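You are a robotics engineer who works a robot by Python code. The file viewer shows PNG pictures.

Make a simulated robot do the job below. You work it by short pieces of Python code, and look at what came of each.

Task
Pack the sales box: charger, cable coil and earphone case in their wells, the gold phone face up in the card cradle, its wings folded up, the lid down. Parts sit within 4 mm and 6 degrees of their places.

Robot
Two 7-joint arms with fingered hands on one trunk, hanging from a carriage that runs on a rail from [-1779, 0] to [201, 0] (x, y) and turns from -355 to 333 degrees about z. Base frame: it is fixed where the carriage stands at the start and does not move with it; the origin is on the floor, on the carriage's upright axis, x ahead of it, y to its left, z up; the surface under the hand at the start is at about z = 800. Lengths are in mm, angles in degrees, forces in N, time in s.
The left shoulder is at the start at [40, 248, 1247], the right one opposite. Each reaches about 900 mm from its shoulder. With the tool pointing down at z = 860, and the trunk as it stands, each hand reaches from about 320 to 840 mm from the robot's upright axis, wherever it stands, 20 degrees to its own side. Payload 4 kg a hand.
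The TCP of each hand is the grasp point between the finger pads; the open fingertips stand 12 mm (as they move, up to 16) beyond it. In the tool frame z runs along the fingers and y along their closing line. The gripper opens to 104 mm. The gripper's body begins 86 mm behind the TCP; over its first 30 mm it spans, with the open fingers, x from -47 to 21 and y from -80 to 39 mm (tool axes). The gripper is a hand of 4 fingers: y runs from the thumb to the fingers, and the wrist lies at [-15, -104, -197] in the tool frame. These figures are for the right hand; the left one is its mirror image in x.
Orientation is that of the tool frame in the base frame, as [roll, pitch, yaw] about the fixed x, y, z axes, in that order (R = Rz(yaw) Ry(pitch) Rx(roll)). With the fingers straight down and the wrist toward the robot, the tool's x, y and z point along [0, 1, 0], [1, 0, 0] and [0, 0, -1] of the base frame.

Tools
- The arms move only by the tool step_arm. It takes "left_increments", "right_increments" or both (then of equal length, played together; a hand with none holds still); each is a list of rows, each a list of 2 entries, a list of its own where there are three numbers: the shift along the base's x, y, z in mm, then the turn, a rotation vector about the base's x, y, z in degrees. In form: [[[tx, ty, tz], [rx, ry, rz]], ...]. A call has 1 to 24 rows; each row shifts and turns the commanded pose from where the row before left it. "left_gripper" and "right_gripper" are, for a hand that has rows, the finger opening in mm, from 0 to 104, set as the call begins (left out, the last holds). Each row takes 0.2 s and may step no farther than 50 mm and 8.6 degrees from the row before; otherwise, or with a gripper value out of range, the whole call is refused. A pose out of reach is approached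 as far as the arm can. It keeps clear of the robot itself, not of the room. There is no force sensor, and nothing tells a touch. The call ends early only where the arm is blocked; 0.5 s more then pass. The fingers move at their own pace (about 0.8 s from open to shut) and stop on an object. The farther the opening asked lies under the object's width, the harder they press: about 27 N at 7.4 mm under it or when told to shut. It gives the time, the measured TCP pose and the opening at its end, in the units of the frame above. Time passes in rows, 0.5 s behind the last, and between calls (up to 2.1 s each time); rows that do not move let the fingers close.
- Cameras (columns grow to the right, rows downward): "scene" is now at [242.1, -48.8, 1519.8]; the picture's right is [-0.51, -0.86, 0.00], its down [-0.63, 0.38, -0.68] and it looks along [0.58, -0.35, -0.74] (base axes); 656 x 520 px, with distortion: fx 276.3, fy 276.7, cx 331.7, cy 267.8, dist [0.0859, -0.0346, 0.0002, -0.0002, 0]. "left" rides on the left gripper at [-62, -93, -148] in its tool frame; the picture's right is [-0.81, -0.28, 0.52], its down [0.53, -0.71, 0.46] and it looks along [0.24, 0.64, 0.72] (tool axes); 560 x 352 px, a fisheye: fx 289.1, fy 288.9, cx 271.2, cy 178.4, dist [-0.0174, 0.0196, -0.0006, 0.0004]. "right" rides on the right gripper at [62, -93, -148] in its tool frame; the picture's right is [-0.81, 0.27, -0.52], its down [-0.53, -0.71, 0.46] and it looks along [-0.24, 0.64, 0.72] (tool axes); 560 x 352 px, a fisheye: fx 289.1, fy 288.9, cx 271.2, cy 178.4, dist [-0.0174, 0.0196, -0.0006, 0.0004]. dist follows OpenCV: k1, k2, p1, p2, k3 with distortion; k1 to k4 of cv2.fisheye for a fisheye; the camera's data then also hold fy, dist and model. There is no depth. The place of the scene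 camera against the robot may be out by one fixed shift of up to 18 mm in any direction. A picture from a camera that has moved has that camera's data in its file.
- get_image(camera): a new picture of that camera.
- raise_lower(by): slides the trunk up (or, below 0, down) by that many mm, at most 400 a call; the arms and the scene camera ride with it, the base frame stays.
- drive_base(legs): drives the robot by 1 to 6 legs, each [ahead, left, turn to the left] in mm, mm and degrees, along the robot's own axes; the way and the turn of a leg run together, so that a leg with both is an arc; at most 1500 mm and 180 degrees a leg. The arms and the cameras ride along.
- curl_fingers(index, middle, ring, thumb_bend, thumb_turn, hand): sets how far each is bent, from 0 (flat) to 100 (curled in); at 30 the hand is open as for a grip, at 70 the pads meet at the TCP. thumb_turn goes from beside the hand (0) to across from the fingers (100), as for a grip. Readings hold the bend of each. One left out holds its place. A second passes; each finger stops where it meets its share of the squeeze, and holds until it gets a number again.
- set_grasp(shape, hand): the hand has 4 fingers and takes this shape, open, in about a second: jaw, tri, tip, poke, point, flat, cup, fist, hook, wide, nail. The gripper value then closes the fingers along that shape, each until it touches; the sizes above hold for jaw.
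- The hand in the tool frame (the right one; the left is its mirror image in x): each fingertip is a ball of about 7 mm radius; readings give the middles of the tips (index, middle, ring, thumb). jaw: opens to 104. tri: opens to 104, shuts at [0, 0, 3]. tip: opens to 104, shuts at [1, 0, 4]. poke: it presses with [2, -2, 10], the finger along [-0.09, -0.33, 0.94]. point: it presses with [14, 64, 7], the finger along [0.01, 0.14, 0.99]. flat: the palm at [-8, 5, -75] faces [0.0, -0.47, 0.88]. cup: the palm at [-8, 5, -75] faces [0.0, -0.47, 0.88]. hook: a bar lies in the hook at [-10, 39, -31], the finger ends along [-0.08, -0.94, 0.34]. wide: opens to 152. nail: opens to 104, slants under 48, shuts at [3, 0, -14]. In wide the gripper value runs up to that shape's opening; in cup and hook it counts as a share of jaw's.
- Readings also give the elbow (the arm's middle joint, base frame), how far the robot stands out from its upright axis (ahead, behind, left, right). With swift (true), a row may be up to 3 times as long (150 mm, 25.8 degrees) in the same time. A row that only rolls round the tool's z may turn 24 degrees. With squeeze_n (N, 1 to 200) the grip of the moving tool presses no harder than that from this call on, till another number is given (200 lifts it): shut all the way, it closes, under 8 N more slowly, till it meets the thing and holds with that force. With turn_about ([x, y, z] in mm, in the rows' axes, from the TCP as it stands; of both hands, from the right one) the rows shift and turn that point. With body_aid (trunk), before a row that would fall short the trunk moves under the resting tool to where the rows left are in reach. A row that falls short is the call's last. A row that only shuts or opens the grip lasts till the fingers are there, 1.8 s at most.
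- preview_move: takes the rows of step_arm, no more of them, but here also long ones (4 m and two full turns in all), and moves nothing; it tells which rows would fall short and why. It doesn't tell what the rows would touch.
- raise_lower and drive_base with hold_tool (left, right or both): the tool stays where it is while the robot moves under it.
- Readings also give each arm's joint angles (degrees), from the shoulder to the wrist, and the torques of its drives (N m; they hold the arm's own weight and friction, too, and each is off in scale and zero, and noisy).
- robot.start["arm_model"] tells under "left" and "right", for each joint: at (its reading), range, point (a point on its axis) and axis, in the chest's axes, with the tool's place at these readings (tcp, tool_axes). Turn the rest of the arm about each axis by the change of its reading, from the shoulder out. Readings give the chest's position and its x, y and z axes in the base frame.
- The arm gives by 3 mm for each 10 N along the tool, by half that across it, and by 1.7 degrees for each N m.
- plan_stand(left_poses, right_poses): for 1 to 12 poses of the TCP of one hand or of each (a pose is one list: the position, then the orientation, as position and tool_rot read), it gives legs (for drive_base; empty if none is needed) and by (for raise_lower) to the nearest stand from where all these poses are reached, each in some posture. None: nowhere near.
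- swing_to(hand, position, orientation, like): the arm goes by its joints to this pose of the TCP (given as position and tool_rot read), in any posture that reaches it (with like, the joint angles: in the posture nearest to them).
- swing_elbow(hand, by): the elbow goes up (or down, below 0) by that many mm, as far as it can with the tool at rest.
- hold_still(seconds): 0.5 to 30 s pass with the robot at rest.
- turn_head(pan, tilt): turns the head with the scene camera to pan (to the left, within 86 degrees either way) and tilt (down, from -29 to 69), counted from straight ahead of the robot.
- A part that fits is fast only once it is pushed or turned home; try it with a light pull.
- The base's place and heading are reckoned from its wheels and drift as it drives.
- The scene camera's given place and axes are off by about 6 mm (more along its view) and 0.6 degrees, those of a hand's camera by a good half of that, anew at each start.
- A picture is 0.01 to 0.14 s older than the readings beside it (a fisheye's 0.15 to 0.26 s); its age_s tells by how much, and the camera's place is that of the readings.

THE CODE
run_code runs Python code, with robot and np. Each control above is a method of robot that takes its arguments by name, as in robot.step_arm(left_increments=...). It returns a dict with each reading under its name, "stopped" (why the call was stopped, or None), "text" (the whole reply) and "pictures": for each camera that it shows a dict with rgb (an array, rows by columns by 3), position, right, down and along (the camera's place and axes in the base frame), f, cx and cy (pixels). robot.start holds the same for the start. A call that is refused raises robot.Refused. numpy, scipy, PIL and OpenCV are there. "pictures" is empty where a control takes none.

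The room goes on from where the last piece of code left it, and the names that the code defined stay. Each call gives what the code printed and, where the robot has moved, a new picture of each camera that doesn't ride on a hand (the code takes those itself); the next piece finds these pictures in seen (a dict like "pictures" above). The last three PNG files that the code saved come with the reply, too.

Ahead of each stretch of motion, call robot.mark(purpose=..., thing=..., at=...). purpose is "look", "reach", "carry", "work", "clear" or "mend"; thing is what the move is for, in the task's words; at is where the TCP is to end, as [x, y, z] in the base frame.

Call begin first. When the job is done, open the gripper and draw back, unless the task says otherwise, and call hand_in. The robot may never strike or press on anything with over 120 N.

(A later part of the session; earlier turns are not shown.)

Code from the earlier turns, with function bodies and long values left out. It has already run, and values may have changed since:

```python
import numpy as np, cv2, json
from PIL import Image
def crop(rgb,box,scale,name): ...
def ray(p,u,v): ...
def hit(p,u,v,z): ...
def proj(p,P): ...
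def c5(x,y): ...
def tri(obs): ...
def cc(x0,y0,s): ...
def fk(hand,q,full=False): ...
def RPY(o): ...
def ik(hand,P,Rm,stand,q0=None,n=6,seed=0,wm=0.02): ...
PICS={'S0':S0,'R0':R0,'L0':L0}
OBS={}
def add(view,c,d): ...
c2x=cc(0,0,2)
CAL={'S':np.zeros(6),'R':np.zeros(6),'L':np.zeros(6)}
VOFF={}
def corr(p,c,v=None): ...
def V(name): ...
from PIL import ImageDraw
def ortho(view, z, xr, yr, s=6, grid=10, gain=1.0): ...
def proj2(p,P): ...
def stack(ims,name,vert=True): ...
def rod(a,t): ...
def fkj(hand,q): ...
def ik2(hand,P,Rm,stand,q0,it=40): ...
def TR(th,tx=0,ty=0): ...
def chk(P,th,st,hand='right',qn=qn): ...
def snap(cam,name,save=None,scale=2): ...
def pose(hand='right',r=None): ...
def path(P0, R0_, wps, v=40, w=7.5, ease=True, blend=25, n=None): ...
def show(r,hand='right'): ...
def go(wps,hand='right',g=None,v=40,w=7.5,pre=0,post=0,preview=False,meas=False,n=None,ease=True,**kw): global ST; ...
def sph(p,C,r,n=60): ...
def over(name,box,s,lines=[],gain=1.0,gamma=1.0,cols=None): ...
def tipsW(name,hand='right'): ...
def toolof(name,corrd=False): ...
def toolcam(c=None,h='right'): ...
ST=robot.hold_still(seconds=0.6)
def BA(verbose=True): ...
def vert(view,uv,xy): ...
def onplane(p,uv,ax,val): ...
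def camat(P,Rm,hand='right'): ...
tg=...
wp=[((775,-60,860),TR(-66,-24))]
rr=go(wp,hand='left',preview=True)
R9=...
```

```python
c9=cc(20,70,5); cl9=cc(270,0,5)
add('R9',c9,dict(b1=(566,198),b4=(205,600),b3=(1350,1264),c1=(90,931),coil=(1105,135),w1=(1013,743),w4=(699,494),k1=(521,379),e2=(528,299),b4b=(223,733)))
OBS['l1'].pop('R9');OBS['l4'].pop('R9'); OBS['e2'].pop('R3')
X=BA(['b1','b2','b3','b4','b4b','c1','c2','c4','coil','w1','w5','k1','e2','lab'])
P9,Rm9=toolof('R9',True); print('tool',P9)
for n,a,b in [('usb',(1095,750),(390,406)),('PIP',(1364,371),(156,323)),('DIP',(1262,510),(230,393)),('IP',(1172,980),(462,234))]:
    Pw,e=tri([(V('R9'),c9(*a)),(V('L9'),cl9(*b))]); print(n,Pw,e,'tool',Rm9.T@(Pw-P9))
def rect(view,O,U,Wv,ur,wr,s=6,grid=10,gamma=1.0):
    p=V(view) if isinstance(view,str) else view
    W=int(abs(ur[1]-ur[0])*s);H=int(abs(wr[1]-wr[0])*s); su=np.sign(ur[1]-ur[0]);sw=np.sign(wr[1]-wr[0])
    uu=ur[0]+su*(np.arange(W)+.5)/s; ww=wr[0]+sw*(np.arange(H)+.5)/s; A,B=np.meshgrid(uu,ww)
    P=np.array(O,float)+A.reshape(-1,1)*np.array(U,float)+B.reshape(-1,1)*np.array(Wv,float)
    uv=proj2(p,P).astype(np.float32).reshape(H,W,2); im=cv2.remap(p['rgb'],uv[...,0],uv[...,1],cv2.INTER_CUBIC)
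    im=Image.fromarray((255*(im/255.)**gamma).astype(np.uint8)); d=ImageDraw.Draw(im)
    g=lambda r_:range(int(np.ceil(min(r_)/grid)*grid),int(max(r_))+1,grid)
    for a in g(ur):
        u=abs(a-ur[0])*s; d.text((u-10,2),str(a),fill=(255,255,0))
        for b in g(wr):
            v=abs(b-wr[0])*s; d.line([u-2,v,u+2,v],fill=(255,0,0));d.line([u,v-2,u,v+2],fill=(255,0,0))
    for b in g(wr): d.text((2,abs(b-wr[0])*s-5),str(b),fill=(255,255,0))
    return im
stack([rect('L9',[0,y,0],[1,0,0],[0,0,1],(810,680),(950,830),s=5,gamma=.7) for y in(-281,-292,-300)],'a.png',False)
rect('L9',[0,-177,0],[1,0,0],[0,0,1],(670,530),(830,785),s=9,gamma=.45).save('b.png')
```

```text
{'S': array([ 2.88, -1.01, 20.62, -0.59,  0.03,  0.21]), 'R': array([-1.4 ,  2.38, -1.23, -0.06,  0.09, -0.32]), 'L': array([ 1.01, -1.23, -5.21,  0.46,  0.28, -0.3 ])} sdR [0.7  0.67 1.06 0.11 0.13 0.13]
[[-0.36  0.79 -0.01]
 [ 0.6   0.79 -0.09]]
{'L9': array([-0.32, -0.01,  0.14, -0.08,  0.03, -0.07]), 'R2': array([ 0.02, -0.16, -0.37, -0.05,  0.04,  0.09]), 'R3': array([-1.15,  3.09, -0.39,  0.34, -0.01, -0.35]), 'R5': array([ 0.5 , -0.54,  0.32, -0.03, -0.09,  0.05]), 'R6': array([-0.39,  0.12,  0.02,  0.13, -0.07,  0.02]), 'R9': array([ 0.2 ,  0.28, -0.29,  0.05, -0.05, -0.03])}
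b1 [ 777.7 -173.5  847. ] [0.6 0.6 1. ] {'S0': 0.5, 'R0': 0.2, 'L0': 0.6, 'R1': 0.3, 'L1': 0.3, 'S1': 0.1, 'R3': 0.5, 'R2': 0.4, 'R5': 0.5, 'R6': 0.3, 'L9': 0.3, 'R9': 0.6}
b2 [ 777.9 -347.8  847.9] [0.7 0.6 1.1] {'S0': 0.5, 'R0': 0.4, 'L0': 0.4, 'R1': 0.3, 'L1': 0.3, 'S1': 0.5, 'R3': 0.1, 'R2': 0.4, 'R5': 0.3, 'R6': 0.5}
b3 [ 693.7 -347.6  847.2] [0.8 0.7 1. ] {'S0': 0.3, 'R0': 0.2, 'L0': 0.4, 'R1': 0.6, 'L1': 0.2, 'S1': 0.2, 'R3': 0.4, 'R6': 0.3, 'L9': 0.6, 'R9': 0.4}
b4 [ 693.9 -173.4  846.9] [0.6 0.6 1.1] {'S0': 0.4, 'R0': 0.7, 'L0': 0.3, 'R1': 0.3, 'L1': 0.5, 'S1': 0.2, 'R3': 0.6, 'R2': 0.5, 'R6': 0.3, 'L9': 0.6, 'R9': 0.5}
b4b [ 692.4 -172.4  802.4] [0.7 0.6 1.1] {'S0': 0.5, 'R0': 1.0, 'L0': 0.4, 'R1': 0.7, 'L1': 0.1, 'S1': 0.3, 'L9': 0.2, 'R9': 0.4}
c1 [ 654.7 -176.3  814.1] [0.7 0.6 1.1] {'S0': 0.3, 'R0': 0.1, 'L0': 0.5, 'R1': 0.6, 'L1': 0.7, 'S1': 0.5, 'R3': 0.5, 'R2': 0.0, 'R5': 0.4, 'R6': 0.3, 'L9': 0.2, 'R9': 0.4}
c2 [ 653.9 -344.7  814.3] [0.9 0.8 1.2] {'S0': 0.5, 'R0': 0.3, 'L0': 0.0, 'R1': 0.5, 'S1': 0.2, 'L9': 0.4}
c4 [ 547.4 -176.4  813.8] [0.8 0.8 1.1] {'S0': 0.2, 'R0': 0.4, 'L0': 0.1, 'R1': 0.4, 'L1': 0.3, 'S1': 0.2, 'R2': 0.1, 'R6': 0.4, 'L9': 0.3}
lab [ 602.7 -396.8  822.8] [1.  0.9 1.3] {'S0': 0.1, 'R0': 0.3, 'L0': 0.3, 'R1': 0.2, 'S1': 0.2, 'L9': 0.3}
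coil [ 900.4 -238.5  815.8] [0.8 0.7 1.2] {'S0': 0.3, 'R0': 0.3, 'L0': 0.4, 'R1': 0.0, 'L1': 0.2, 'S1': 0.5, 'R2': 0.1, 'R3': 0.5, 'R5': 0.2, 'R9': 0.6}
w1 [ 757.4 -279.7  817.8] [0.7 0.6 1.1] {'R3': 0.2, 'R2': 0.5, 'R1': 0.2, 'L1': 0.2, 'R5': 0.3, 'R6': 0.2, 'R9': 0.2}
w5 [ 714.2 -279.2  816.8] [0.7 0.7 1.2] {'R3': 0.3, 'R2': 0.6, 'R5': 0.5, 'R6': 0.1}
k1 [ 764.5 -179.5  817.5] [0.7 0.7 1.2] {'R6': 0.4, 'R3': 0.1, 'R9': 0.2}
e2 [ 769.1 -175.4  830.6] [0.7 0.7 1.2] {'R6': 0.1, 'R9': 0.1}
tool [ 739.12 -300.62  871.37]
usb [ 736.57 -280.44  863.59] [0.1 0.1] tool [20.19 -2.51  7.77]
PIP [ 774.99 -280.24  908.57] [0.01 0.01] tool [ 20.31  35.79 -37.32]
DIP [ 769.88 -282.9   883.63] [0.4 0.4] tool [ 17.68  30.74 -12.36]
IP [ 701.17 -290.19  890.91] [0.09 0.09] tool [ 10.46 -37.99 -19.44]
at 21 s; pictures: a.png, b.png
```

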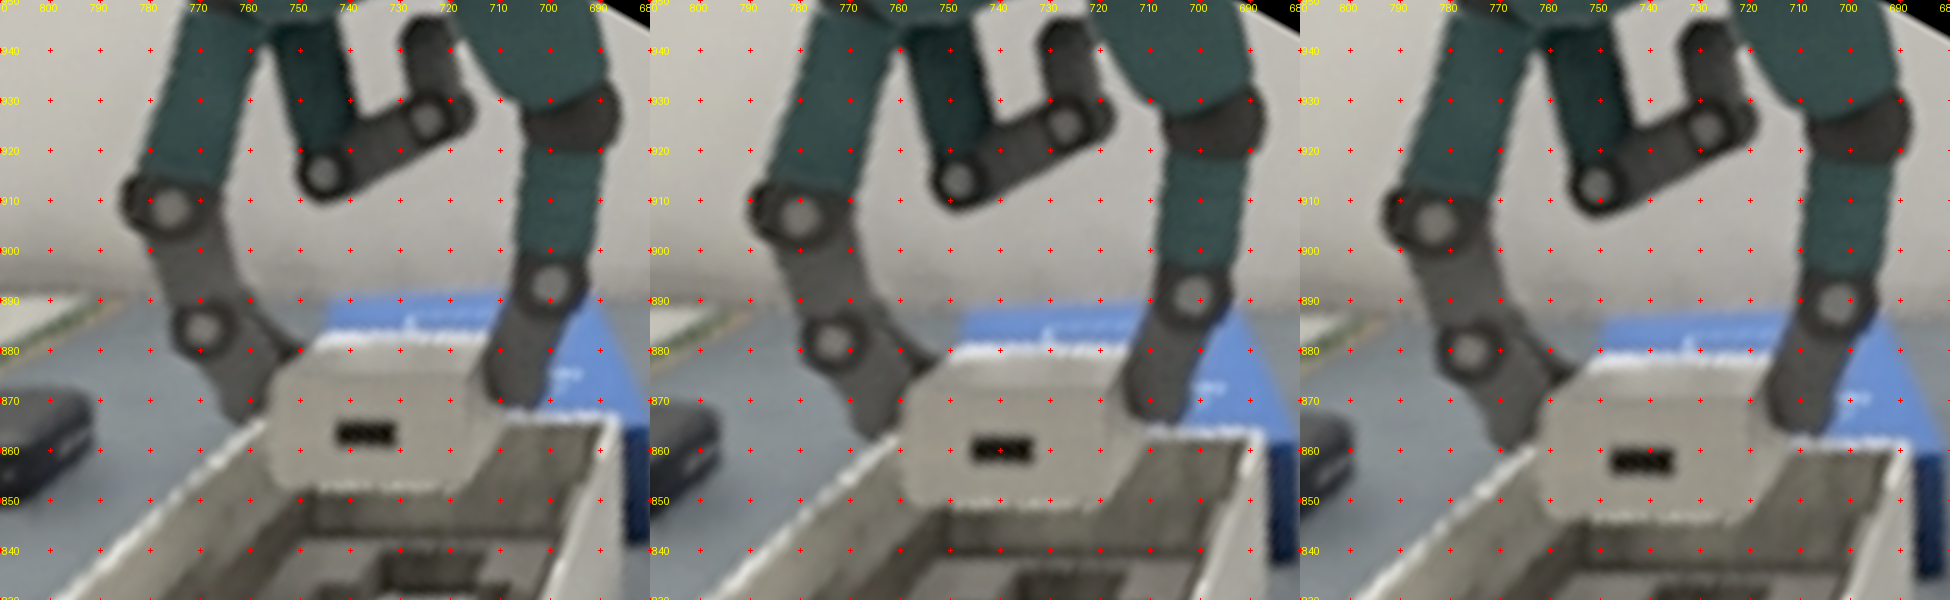

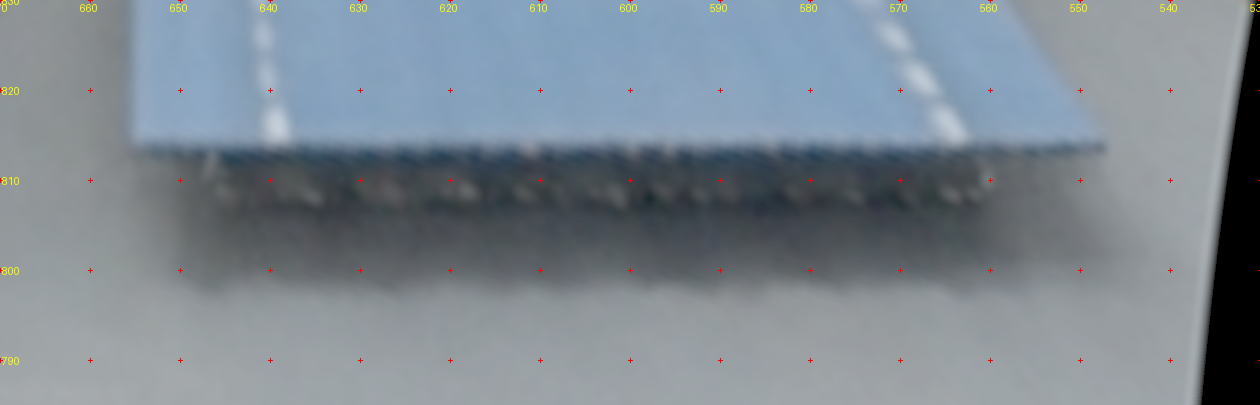

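```python
def boxlines(C,Rm,dims,n=12,faces='all'):
    h=np.array(dims)/2; L=[]
    for ax in range(3):
        o=[a for a in range(3) if a!=ax]
        for s1 in(-1,1):
            for s2 in(-1,1):
                pts_=np.zeros((n,3)); pts_[:,ax]=np.linspace(-h[ax],h[ax],n); pts_[:,o[0]]=s1*h[o[0]]; pts_[:,o[1]]=s2*h[o[1]]
                L.append(np.array(C)+pts_@Rm.T)
    return L
Cc=np.array([0.85,-2.5,7.8]); dims=(38.7,40,24)
Lt=boxlines(Cc,np.eye(3),dims)
i1=over('R7',(210,180,310,280),7,[proj(toolcam(),l) for l in Lt],gamma=.8)
i2=over('L9',(315,45,385,110),10,[proj(V('L9'),P9+l@Rm9.T) for l in Lt])
stack([i1,i2],'a.png',False)
stack([rect(dict(toolcam(),rgb=PICS['R7']['rgb']),[0,0,-4.2],[1,0,0],[0,1,0],(35,-25),(30,-35),s=9,gamma=.8),rect(dict(toolcam(),rgb=PICS['R7']['rgb']),[20.2,0,0],[0,1,0],[0,0,1],(30,-35),(-15,30),s=9,gamma=.8)],'b.png',False)
```

```text
at 21 s; pictures: a.png, b.png
```

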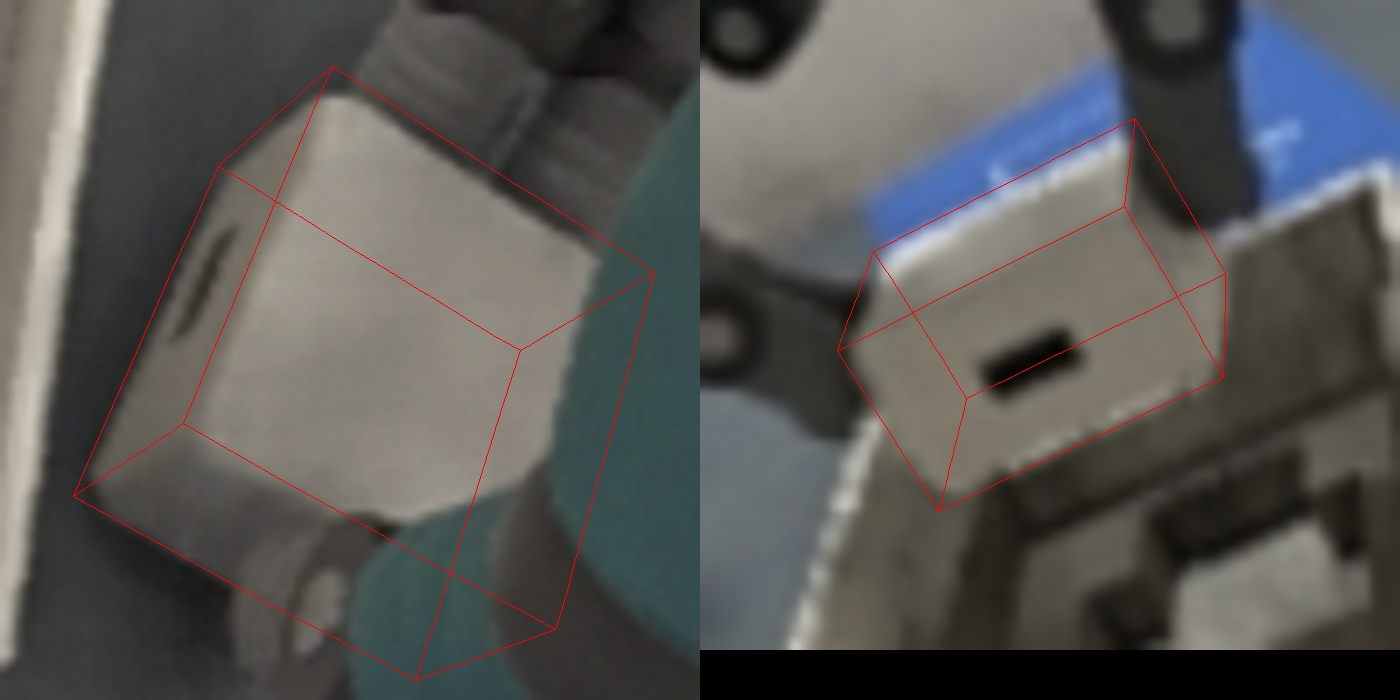

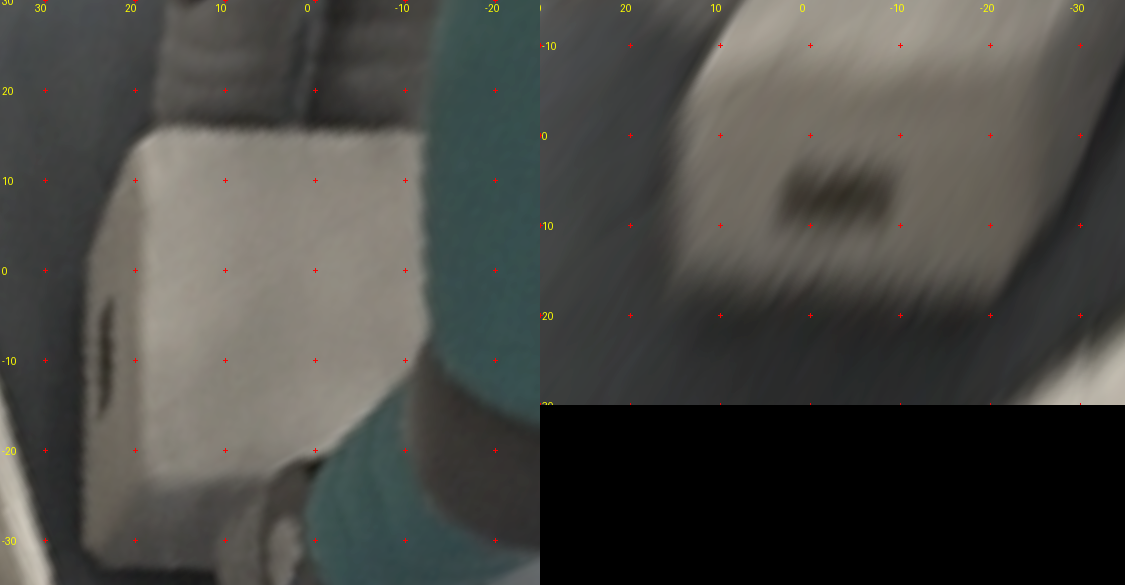

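```python
robot.mark(purpose='carry',thing='charger',at=[738,-300,835])
r=go([((737.3,-300.3,841),TR(0))],v=10,post=2)
R10=snap('right','R10'); L10=snap('left','L10'); P10,Rm10=toolof('R10'); print(P10)
WELL=[np.linspace(a,b,10) for a,b in zip([(757.4,-279.5,817.2),(714.2,-279.5,817.2),(714.2,-321,817.2),(757.4,-321,817.2)],[(714.2,-279.5,817.2),(714.2,-321,817.2),(757.4,-321,817.2),(757.4,-279.5,817.2)])]
stack([over('R10',(170,150,310,300),6,[proj(V('R10'),l) for l in WELL],gamma=.6),over('L10',(295,30,415,160),7,[proj(corr(L10,CAL['L'],VOFF['L9']),l) for l in WELL],gamma=.7)],'a.png',False)
```

```text
t 22.6 stopped None P [739.5, -299.9, 843.4] R [179.4, 0.0, 90.1] open 34.8 
 tips [[9.5, 23.8, 3.9], [-8.5, 22.8, 4.4], [-25.7, -4.0, -65.3], [-0.1, -28.4, 2.7]] bend [57.0, 57.0, 100.0, 55.0, 100.0] 
 q [13.6, 96.0, -54.1, 121.4, 21.9, -40.0, 89.7] tq [3.17, 12.3, 4.6, 0.76, -0.13, -0.01, 0.02] elbow [445.4, -520.2, 1259.2] chest [197.2, 1.1, 1246.1]
[ 737.7  -299.66  843.22]
at 23 s; pictures: scene, a.png
```

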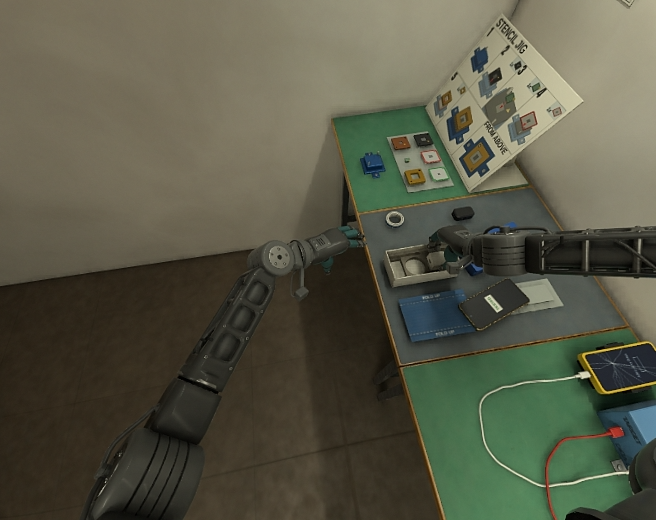

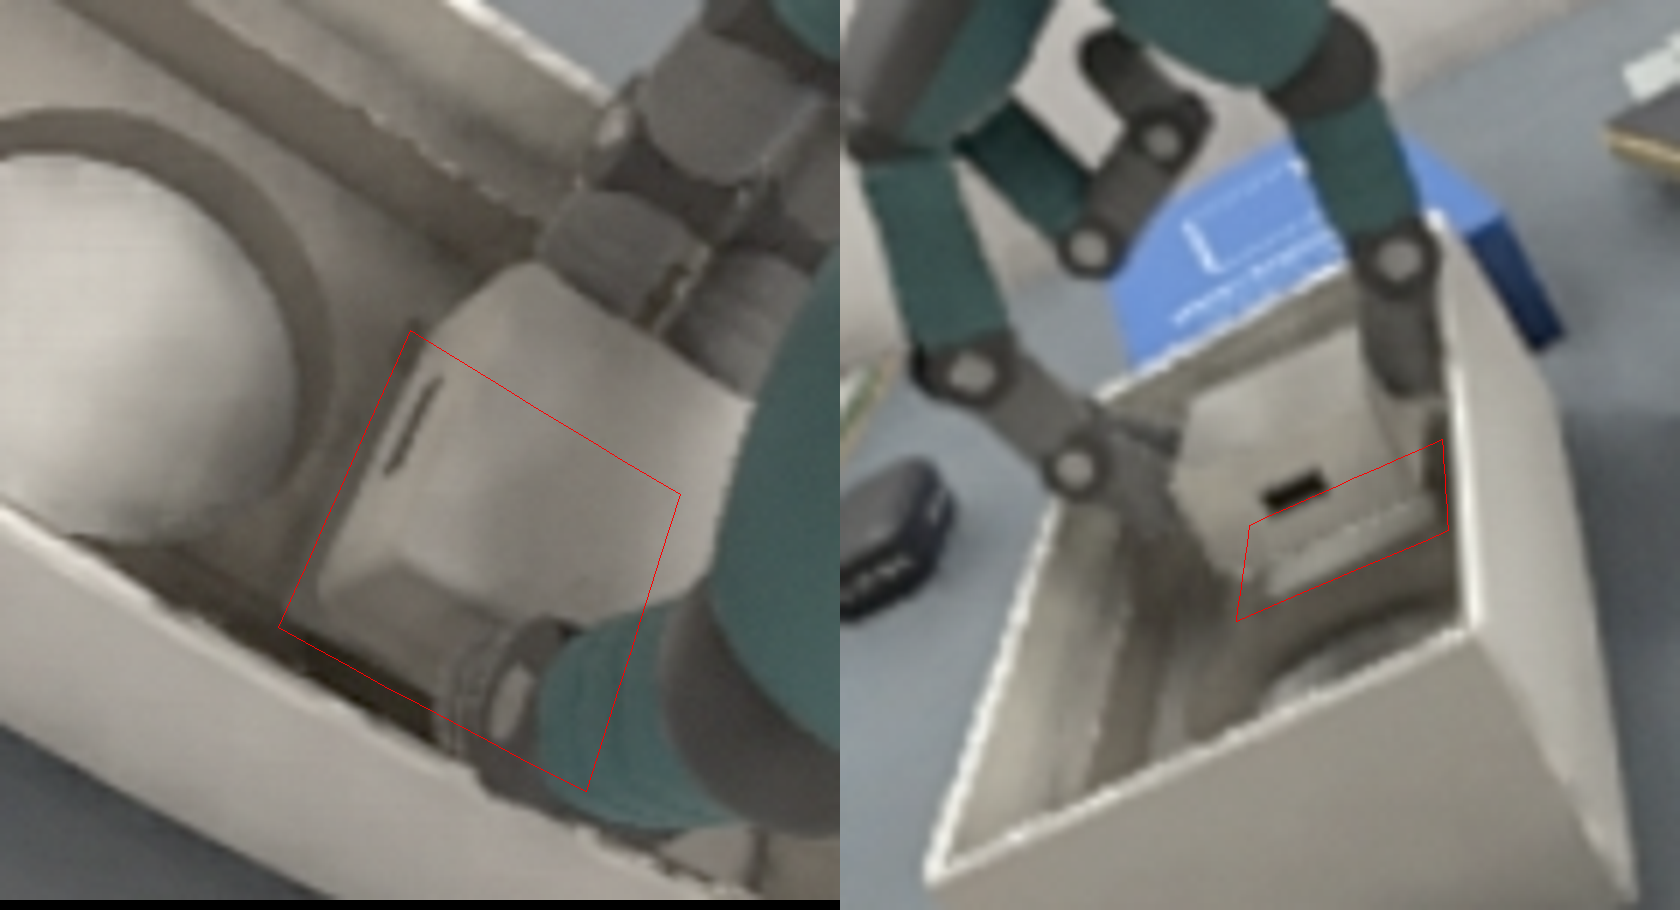

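```python
def force(r1,r0,hand='right',pt=None):
    q=np.array(r1[hand+'_joint angles']); P,Rt,J,pts_=fkj(hand,q); Rc=np.array(r1['chest axes']).T
    dt=np.array(r1[hand+'_joint torques'])-np.array(r0[hand+'_joint torques'])
    Jv=J[:3]*180/np.pi/1000; Jw=J[3:]*180/np.pi/300
    w=1/np.array([.3,.3,.3,.2,.08,.06,.04])
    F=np.linalg.lstsq(Jv.T*w[:,None],-dt*w,rcond=None)[0]
    W=np.linalg.lstsq(np.r_[Jv,Jw].T*w[:,None],-dt*w,rcond=None)[0]
    return Rc@F,(-dt-Jv.T@F),Rc@W[:3],Rc@W[3:]
r0={'right_joint torques':[5.2,13.05,7.6,1.0,-0.39,0.26,0.015]}
print(force(ST,r0))
VOFF['L10']=VOFF['L9']
stack([rect('L10',[0,y,0],[1,0,0],[0,0,1],(790,680),(900,800),s=6,gamma=.7) for y in(-281,-292,-301)],'a.png',False)
Image.fromarray((255*(R10['rgb']/255.)**.6).astype(np.uint8)).resize((1400,880),Image.BICUBIC).save('r.png')
Image.fromarray(L10['rgb']).resize((1400,880),Image.BICUBIC).save('l.png')
```

```text
(array([0.81, 0.8 , 5.07]), array([-0.23, -0.04,  0.69, -0.15,  0.12,  0.03, -0.09]), array([2.86, 1.3 , 5.37]), array([-0.13,  0.74,  0.07]))
at 23 s; pictures: a.png, r.png, l.png
```

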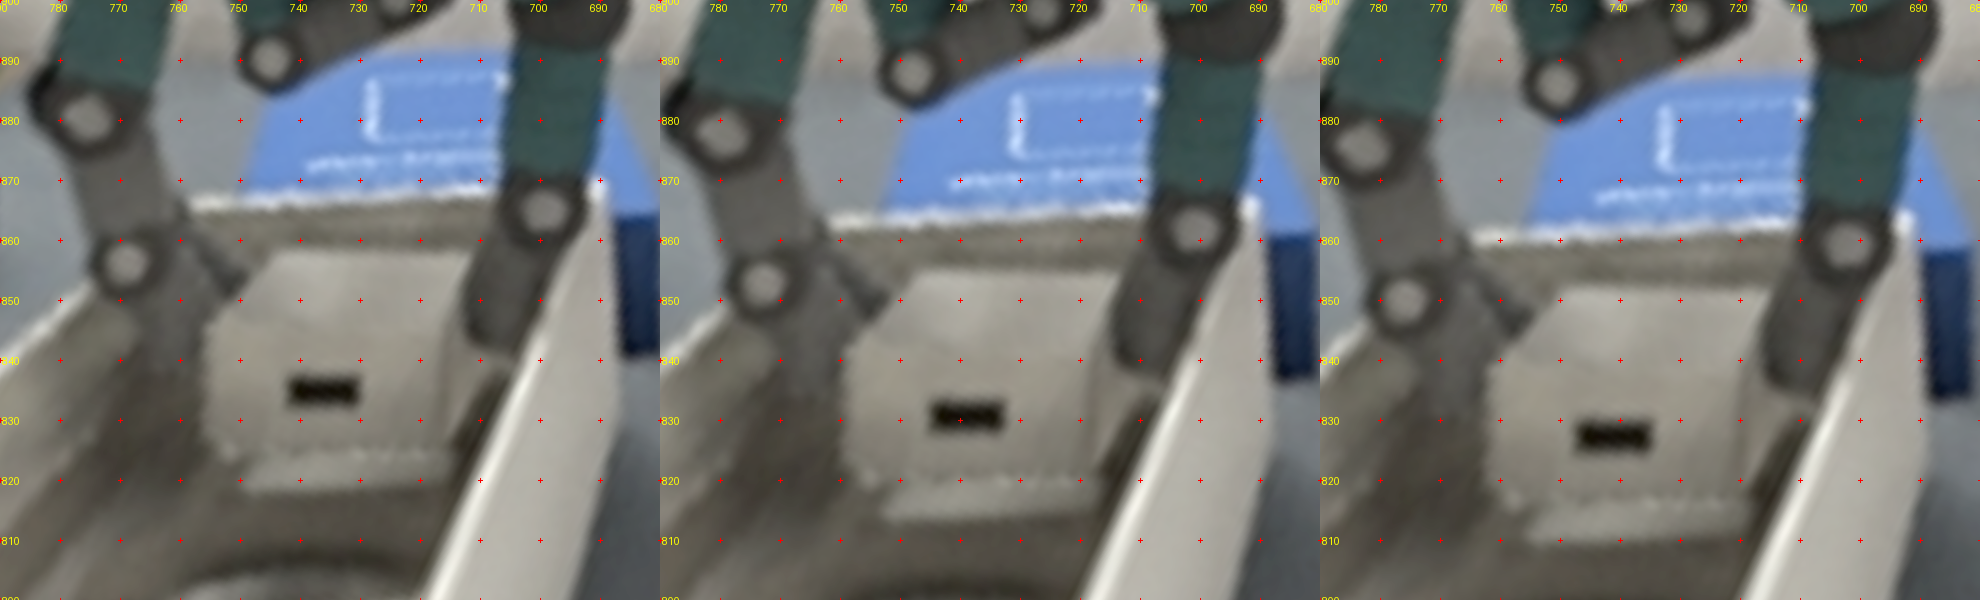

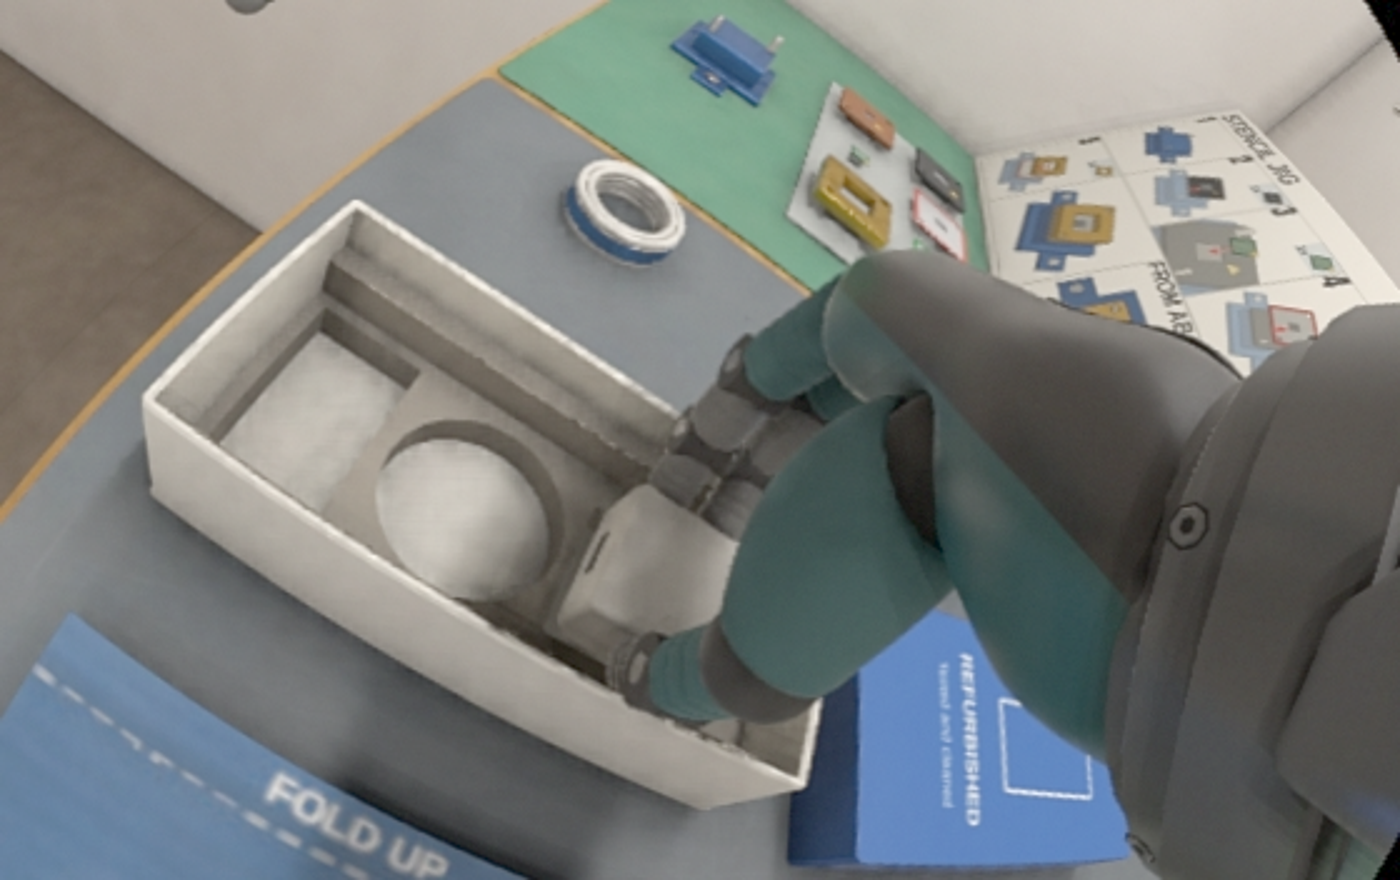

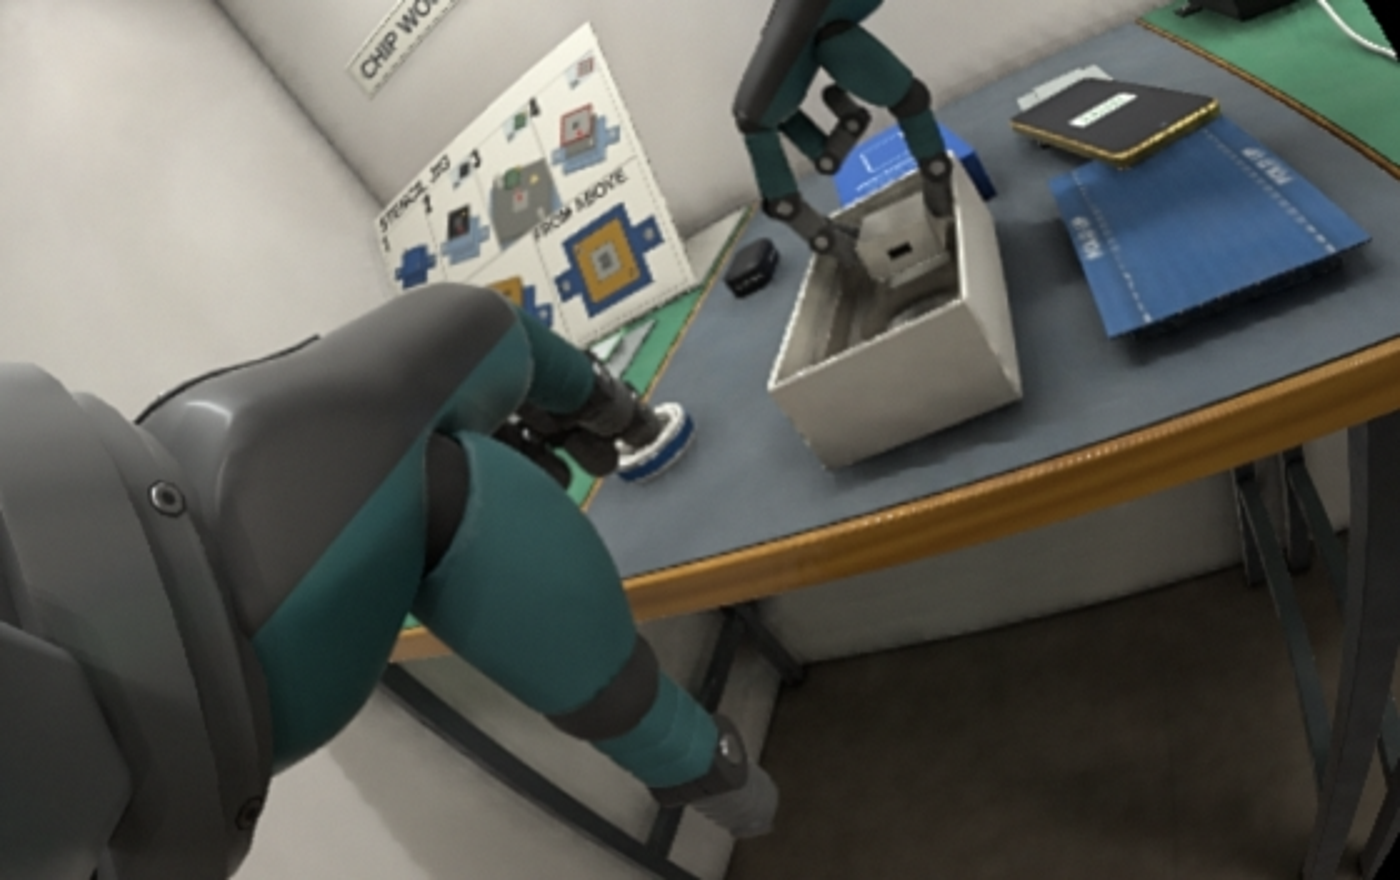

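```python
BOXC=np.array([735.8,-260.5,824.5]); BOXD=(86,176.5,45.5)
Lb=boxlines(BOXC,np.eye(3),BOXD)
stack([over(n,(290,50,430,200),6,[proj(V(n),l) for l in Lb]) for n in('L9','L10')],'a.png',False)
over('R10',(30,60,350,345),4,[proj(V('R10'),l) for l in Lb],gamma=.7).save('b.png')
```

```text
at 23 s; pictures: a.png, b.png
```

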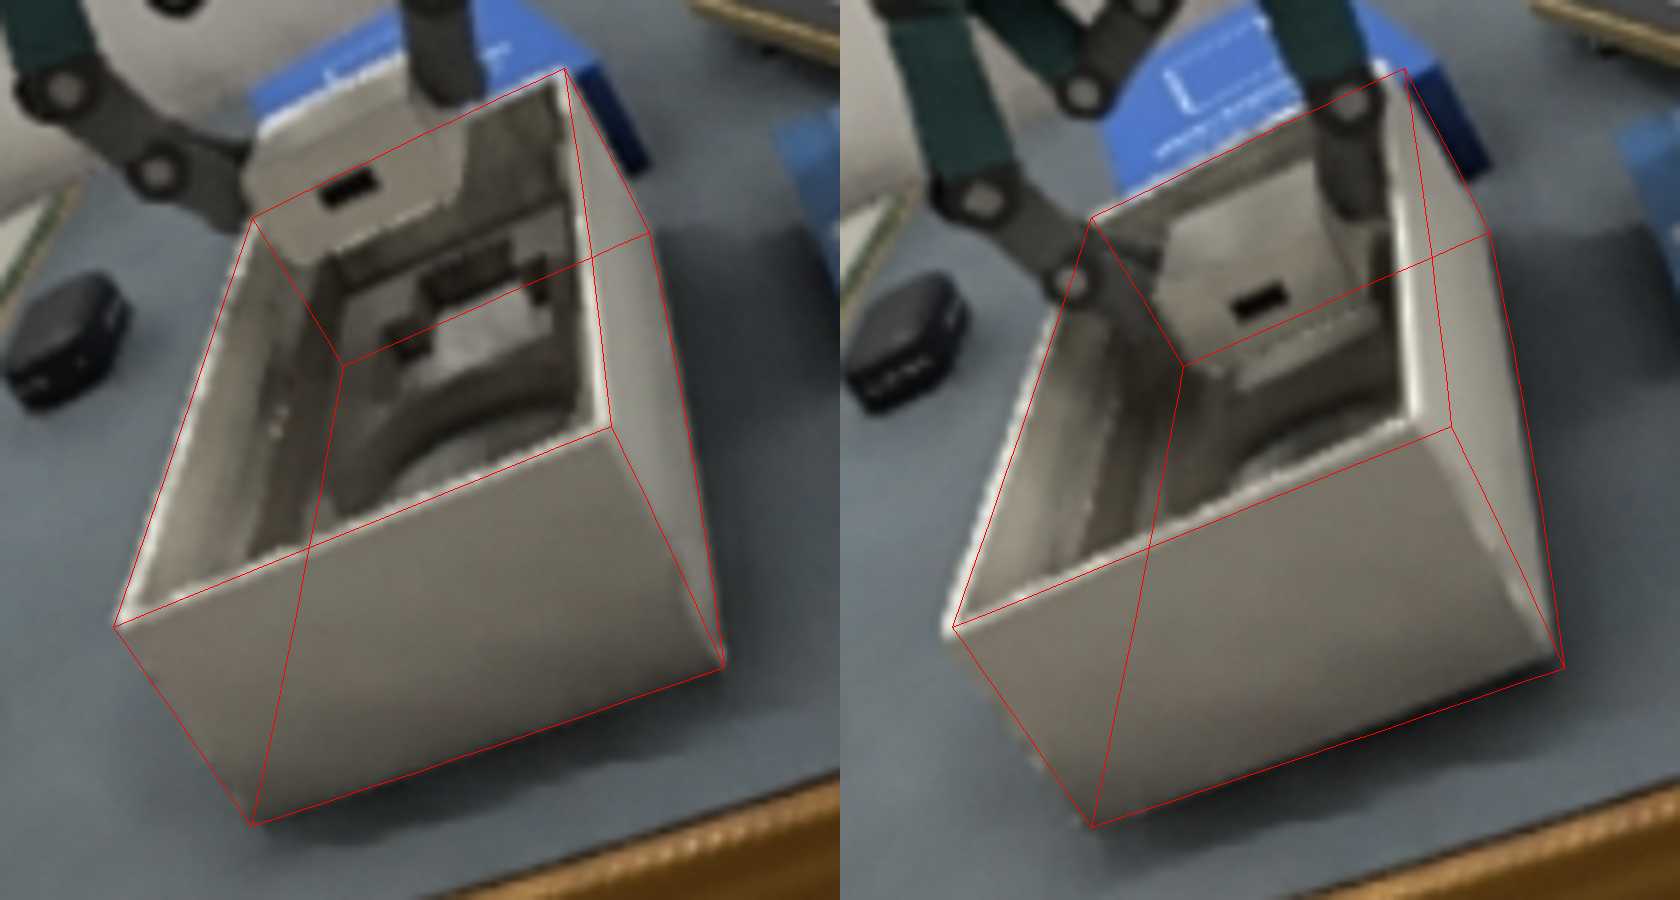

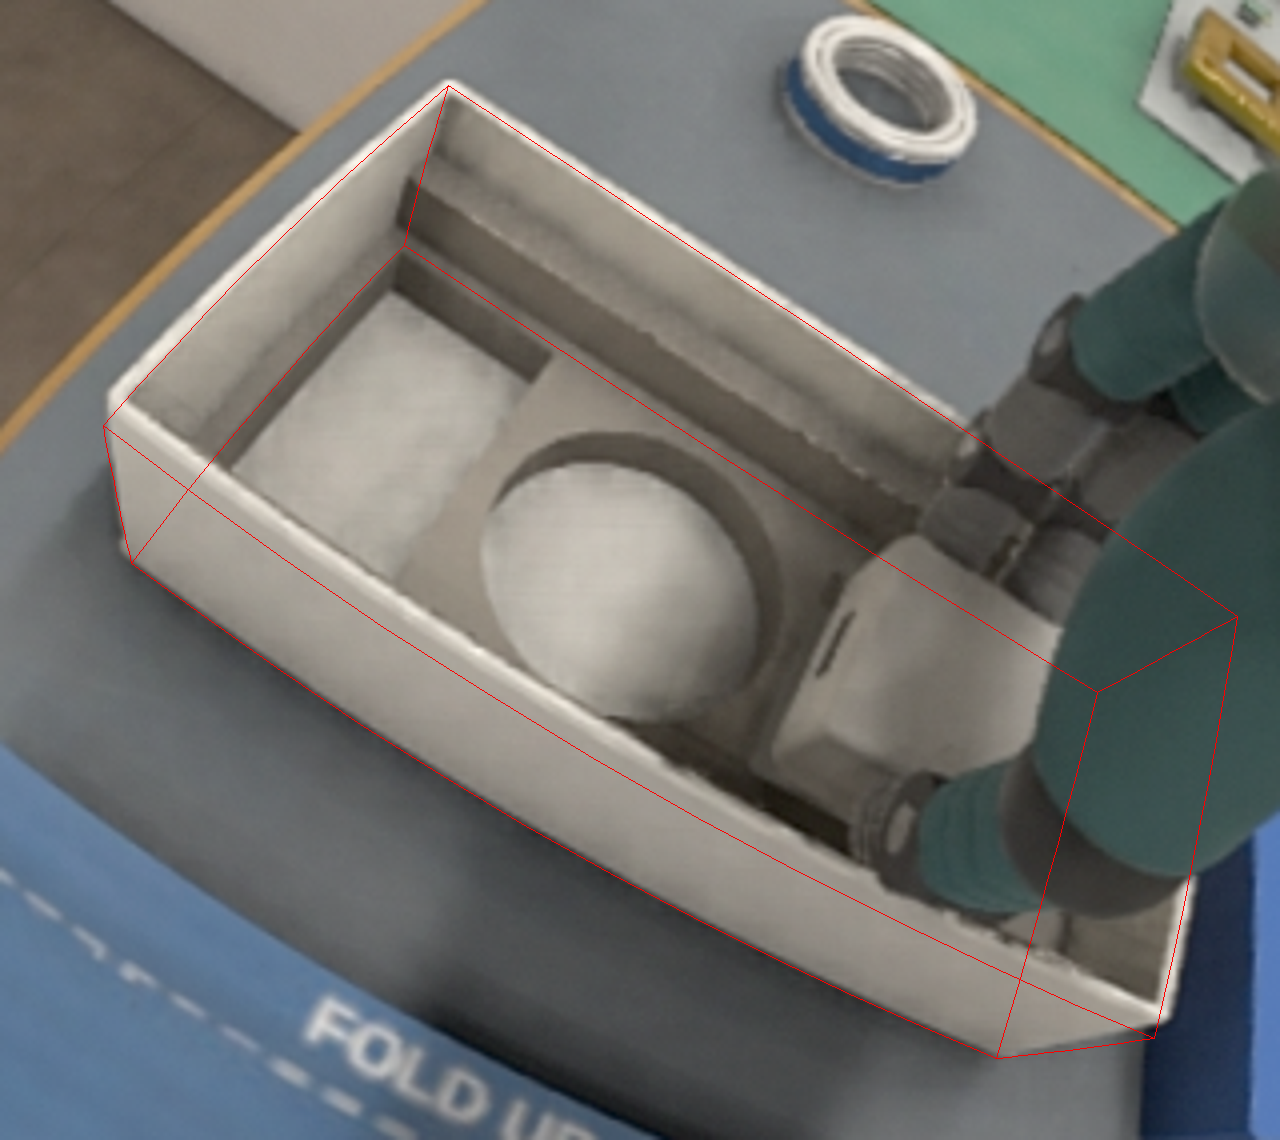

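```python
robot.mark(purpose='mend',thing='charger',at=[738,-300,849])
r=go([((737.5,-300.3,849),TR(0))],v=4,post=2,g=0,squeeze_n=3)
R11=snap('right','R11'); L11=snap('left','L11'); VOFF['L11']=VOFF['L9']; P11,Rm11=toolof('R11'); print(P11, force(ST,r0))
stack([over('L11',(290,40,430,200),6,[proj(V('L11'),l) for l in Lb]),over('R11',(170,150,310,310),6,[proj(V('R11'),l) for l in WELL],gamma=.6)],'a.png',False)
over('R11',(30,60,350,345),4,[proj(V('R11'),l) for l in Lb],gamma=.7).save('b.png')
```

```text
t 23.9 stopped None P [737.8, -299.9, 849.0] R [-180.0, -0.1, 90.0] open 37.5 
 tips [[8.9, 24.8, 4.2], [-7.7, 23.6, 4.1], [-24.9, -6.3, -62.3], [1.3, -28.8, 2.8]] bend [57.0, 57.0, 99.0, 55.0, 100.0] 
 q [13.9, 96.7, -53.6, 121.9, 24.1, -40.2, 88.3] tq [5.73, 12.65, 7.64, 1.79, -0.37, 0.12, -0.02] elbow [447.8, -520.6, 1266.1] chest [197.1, 1.3, 1246.0]
[ 738.02 -299.57  848.62] (array([ 2.01,  0.31, -2.42]), array([-0.44,  0.83,  0.02, -0.25,  0.06,  0.11,  0.02]), array([ 0.56, -2.58, -1.08]), array([ 0.65, -0.08,  0.33]))
at 24 s; pictures: scene, a.png, b.png
```

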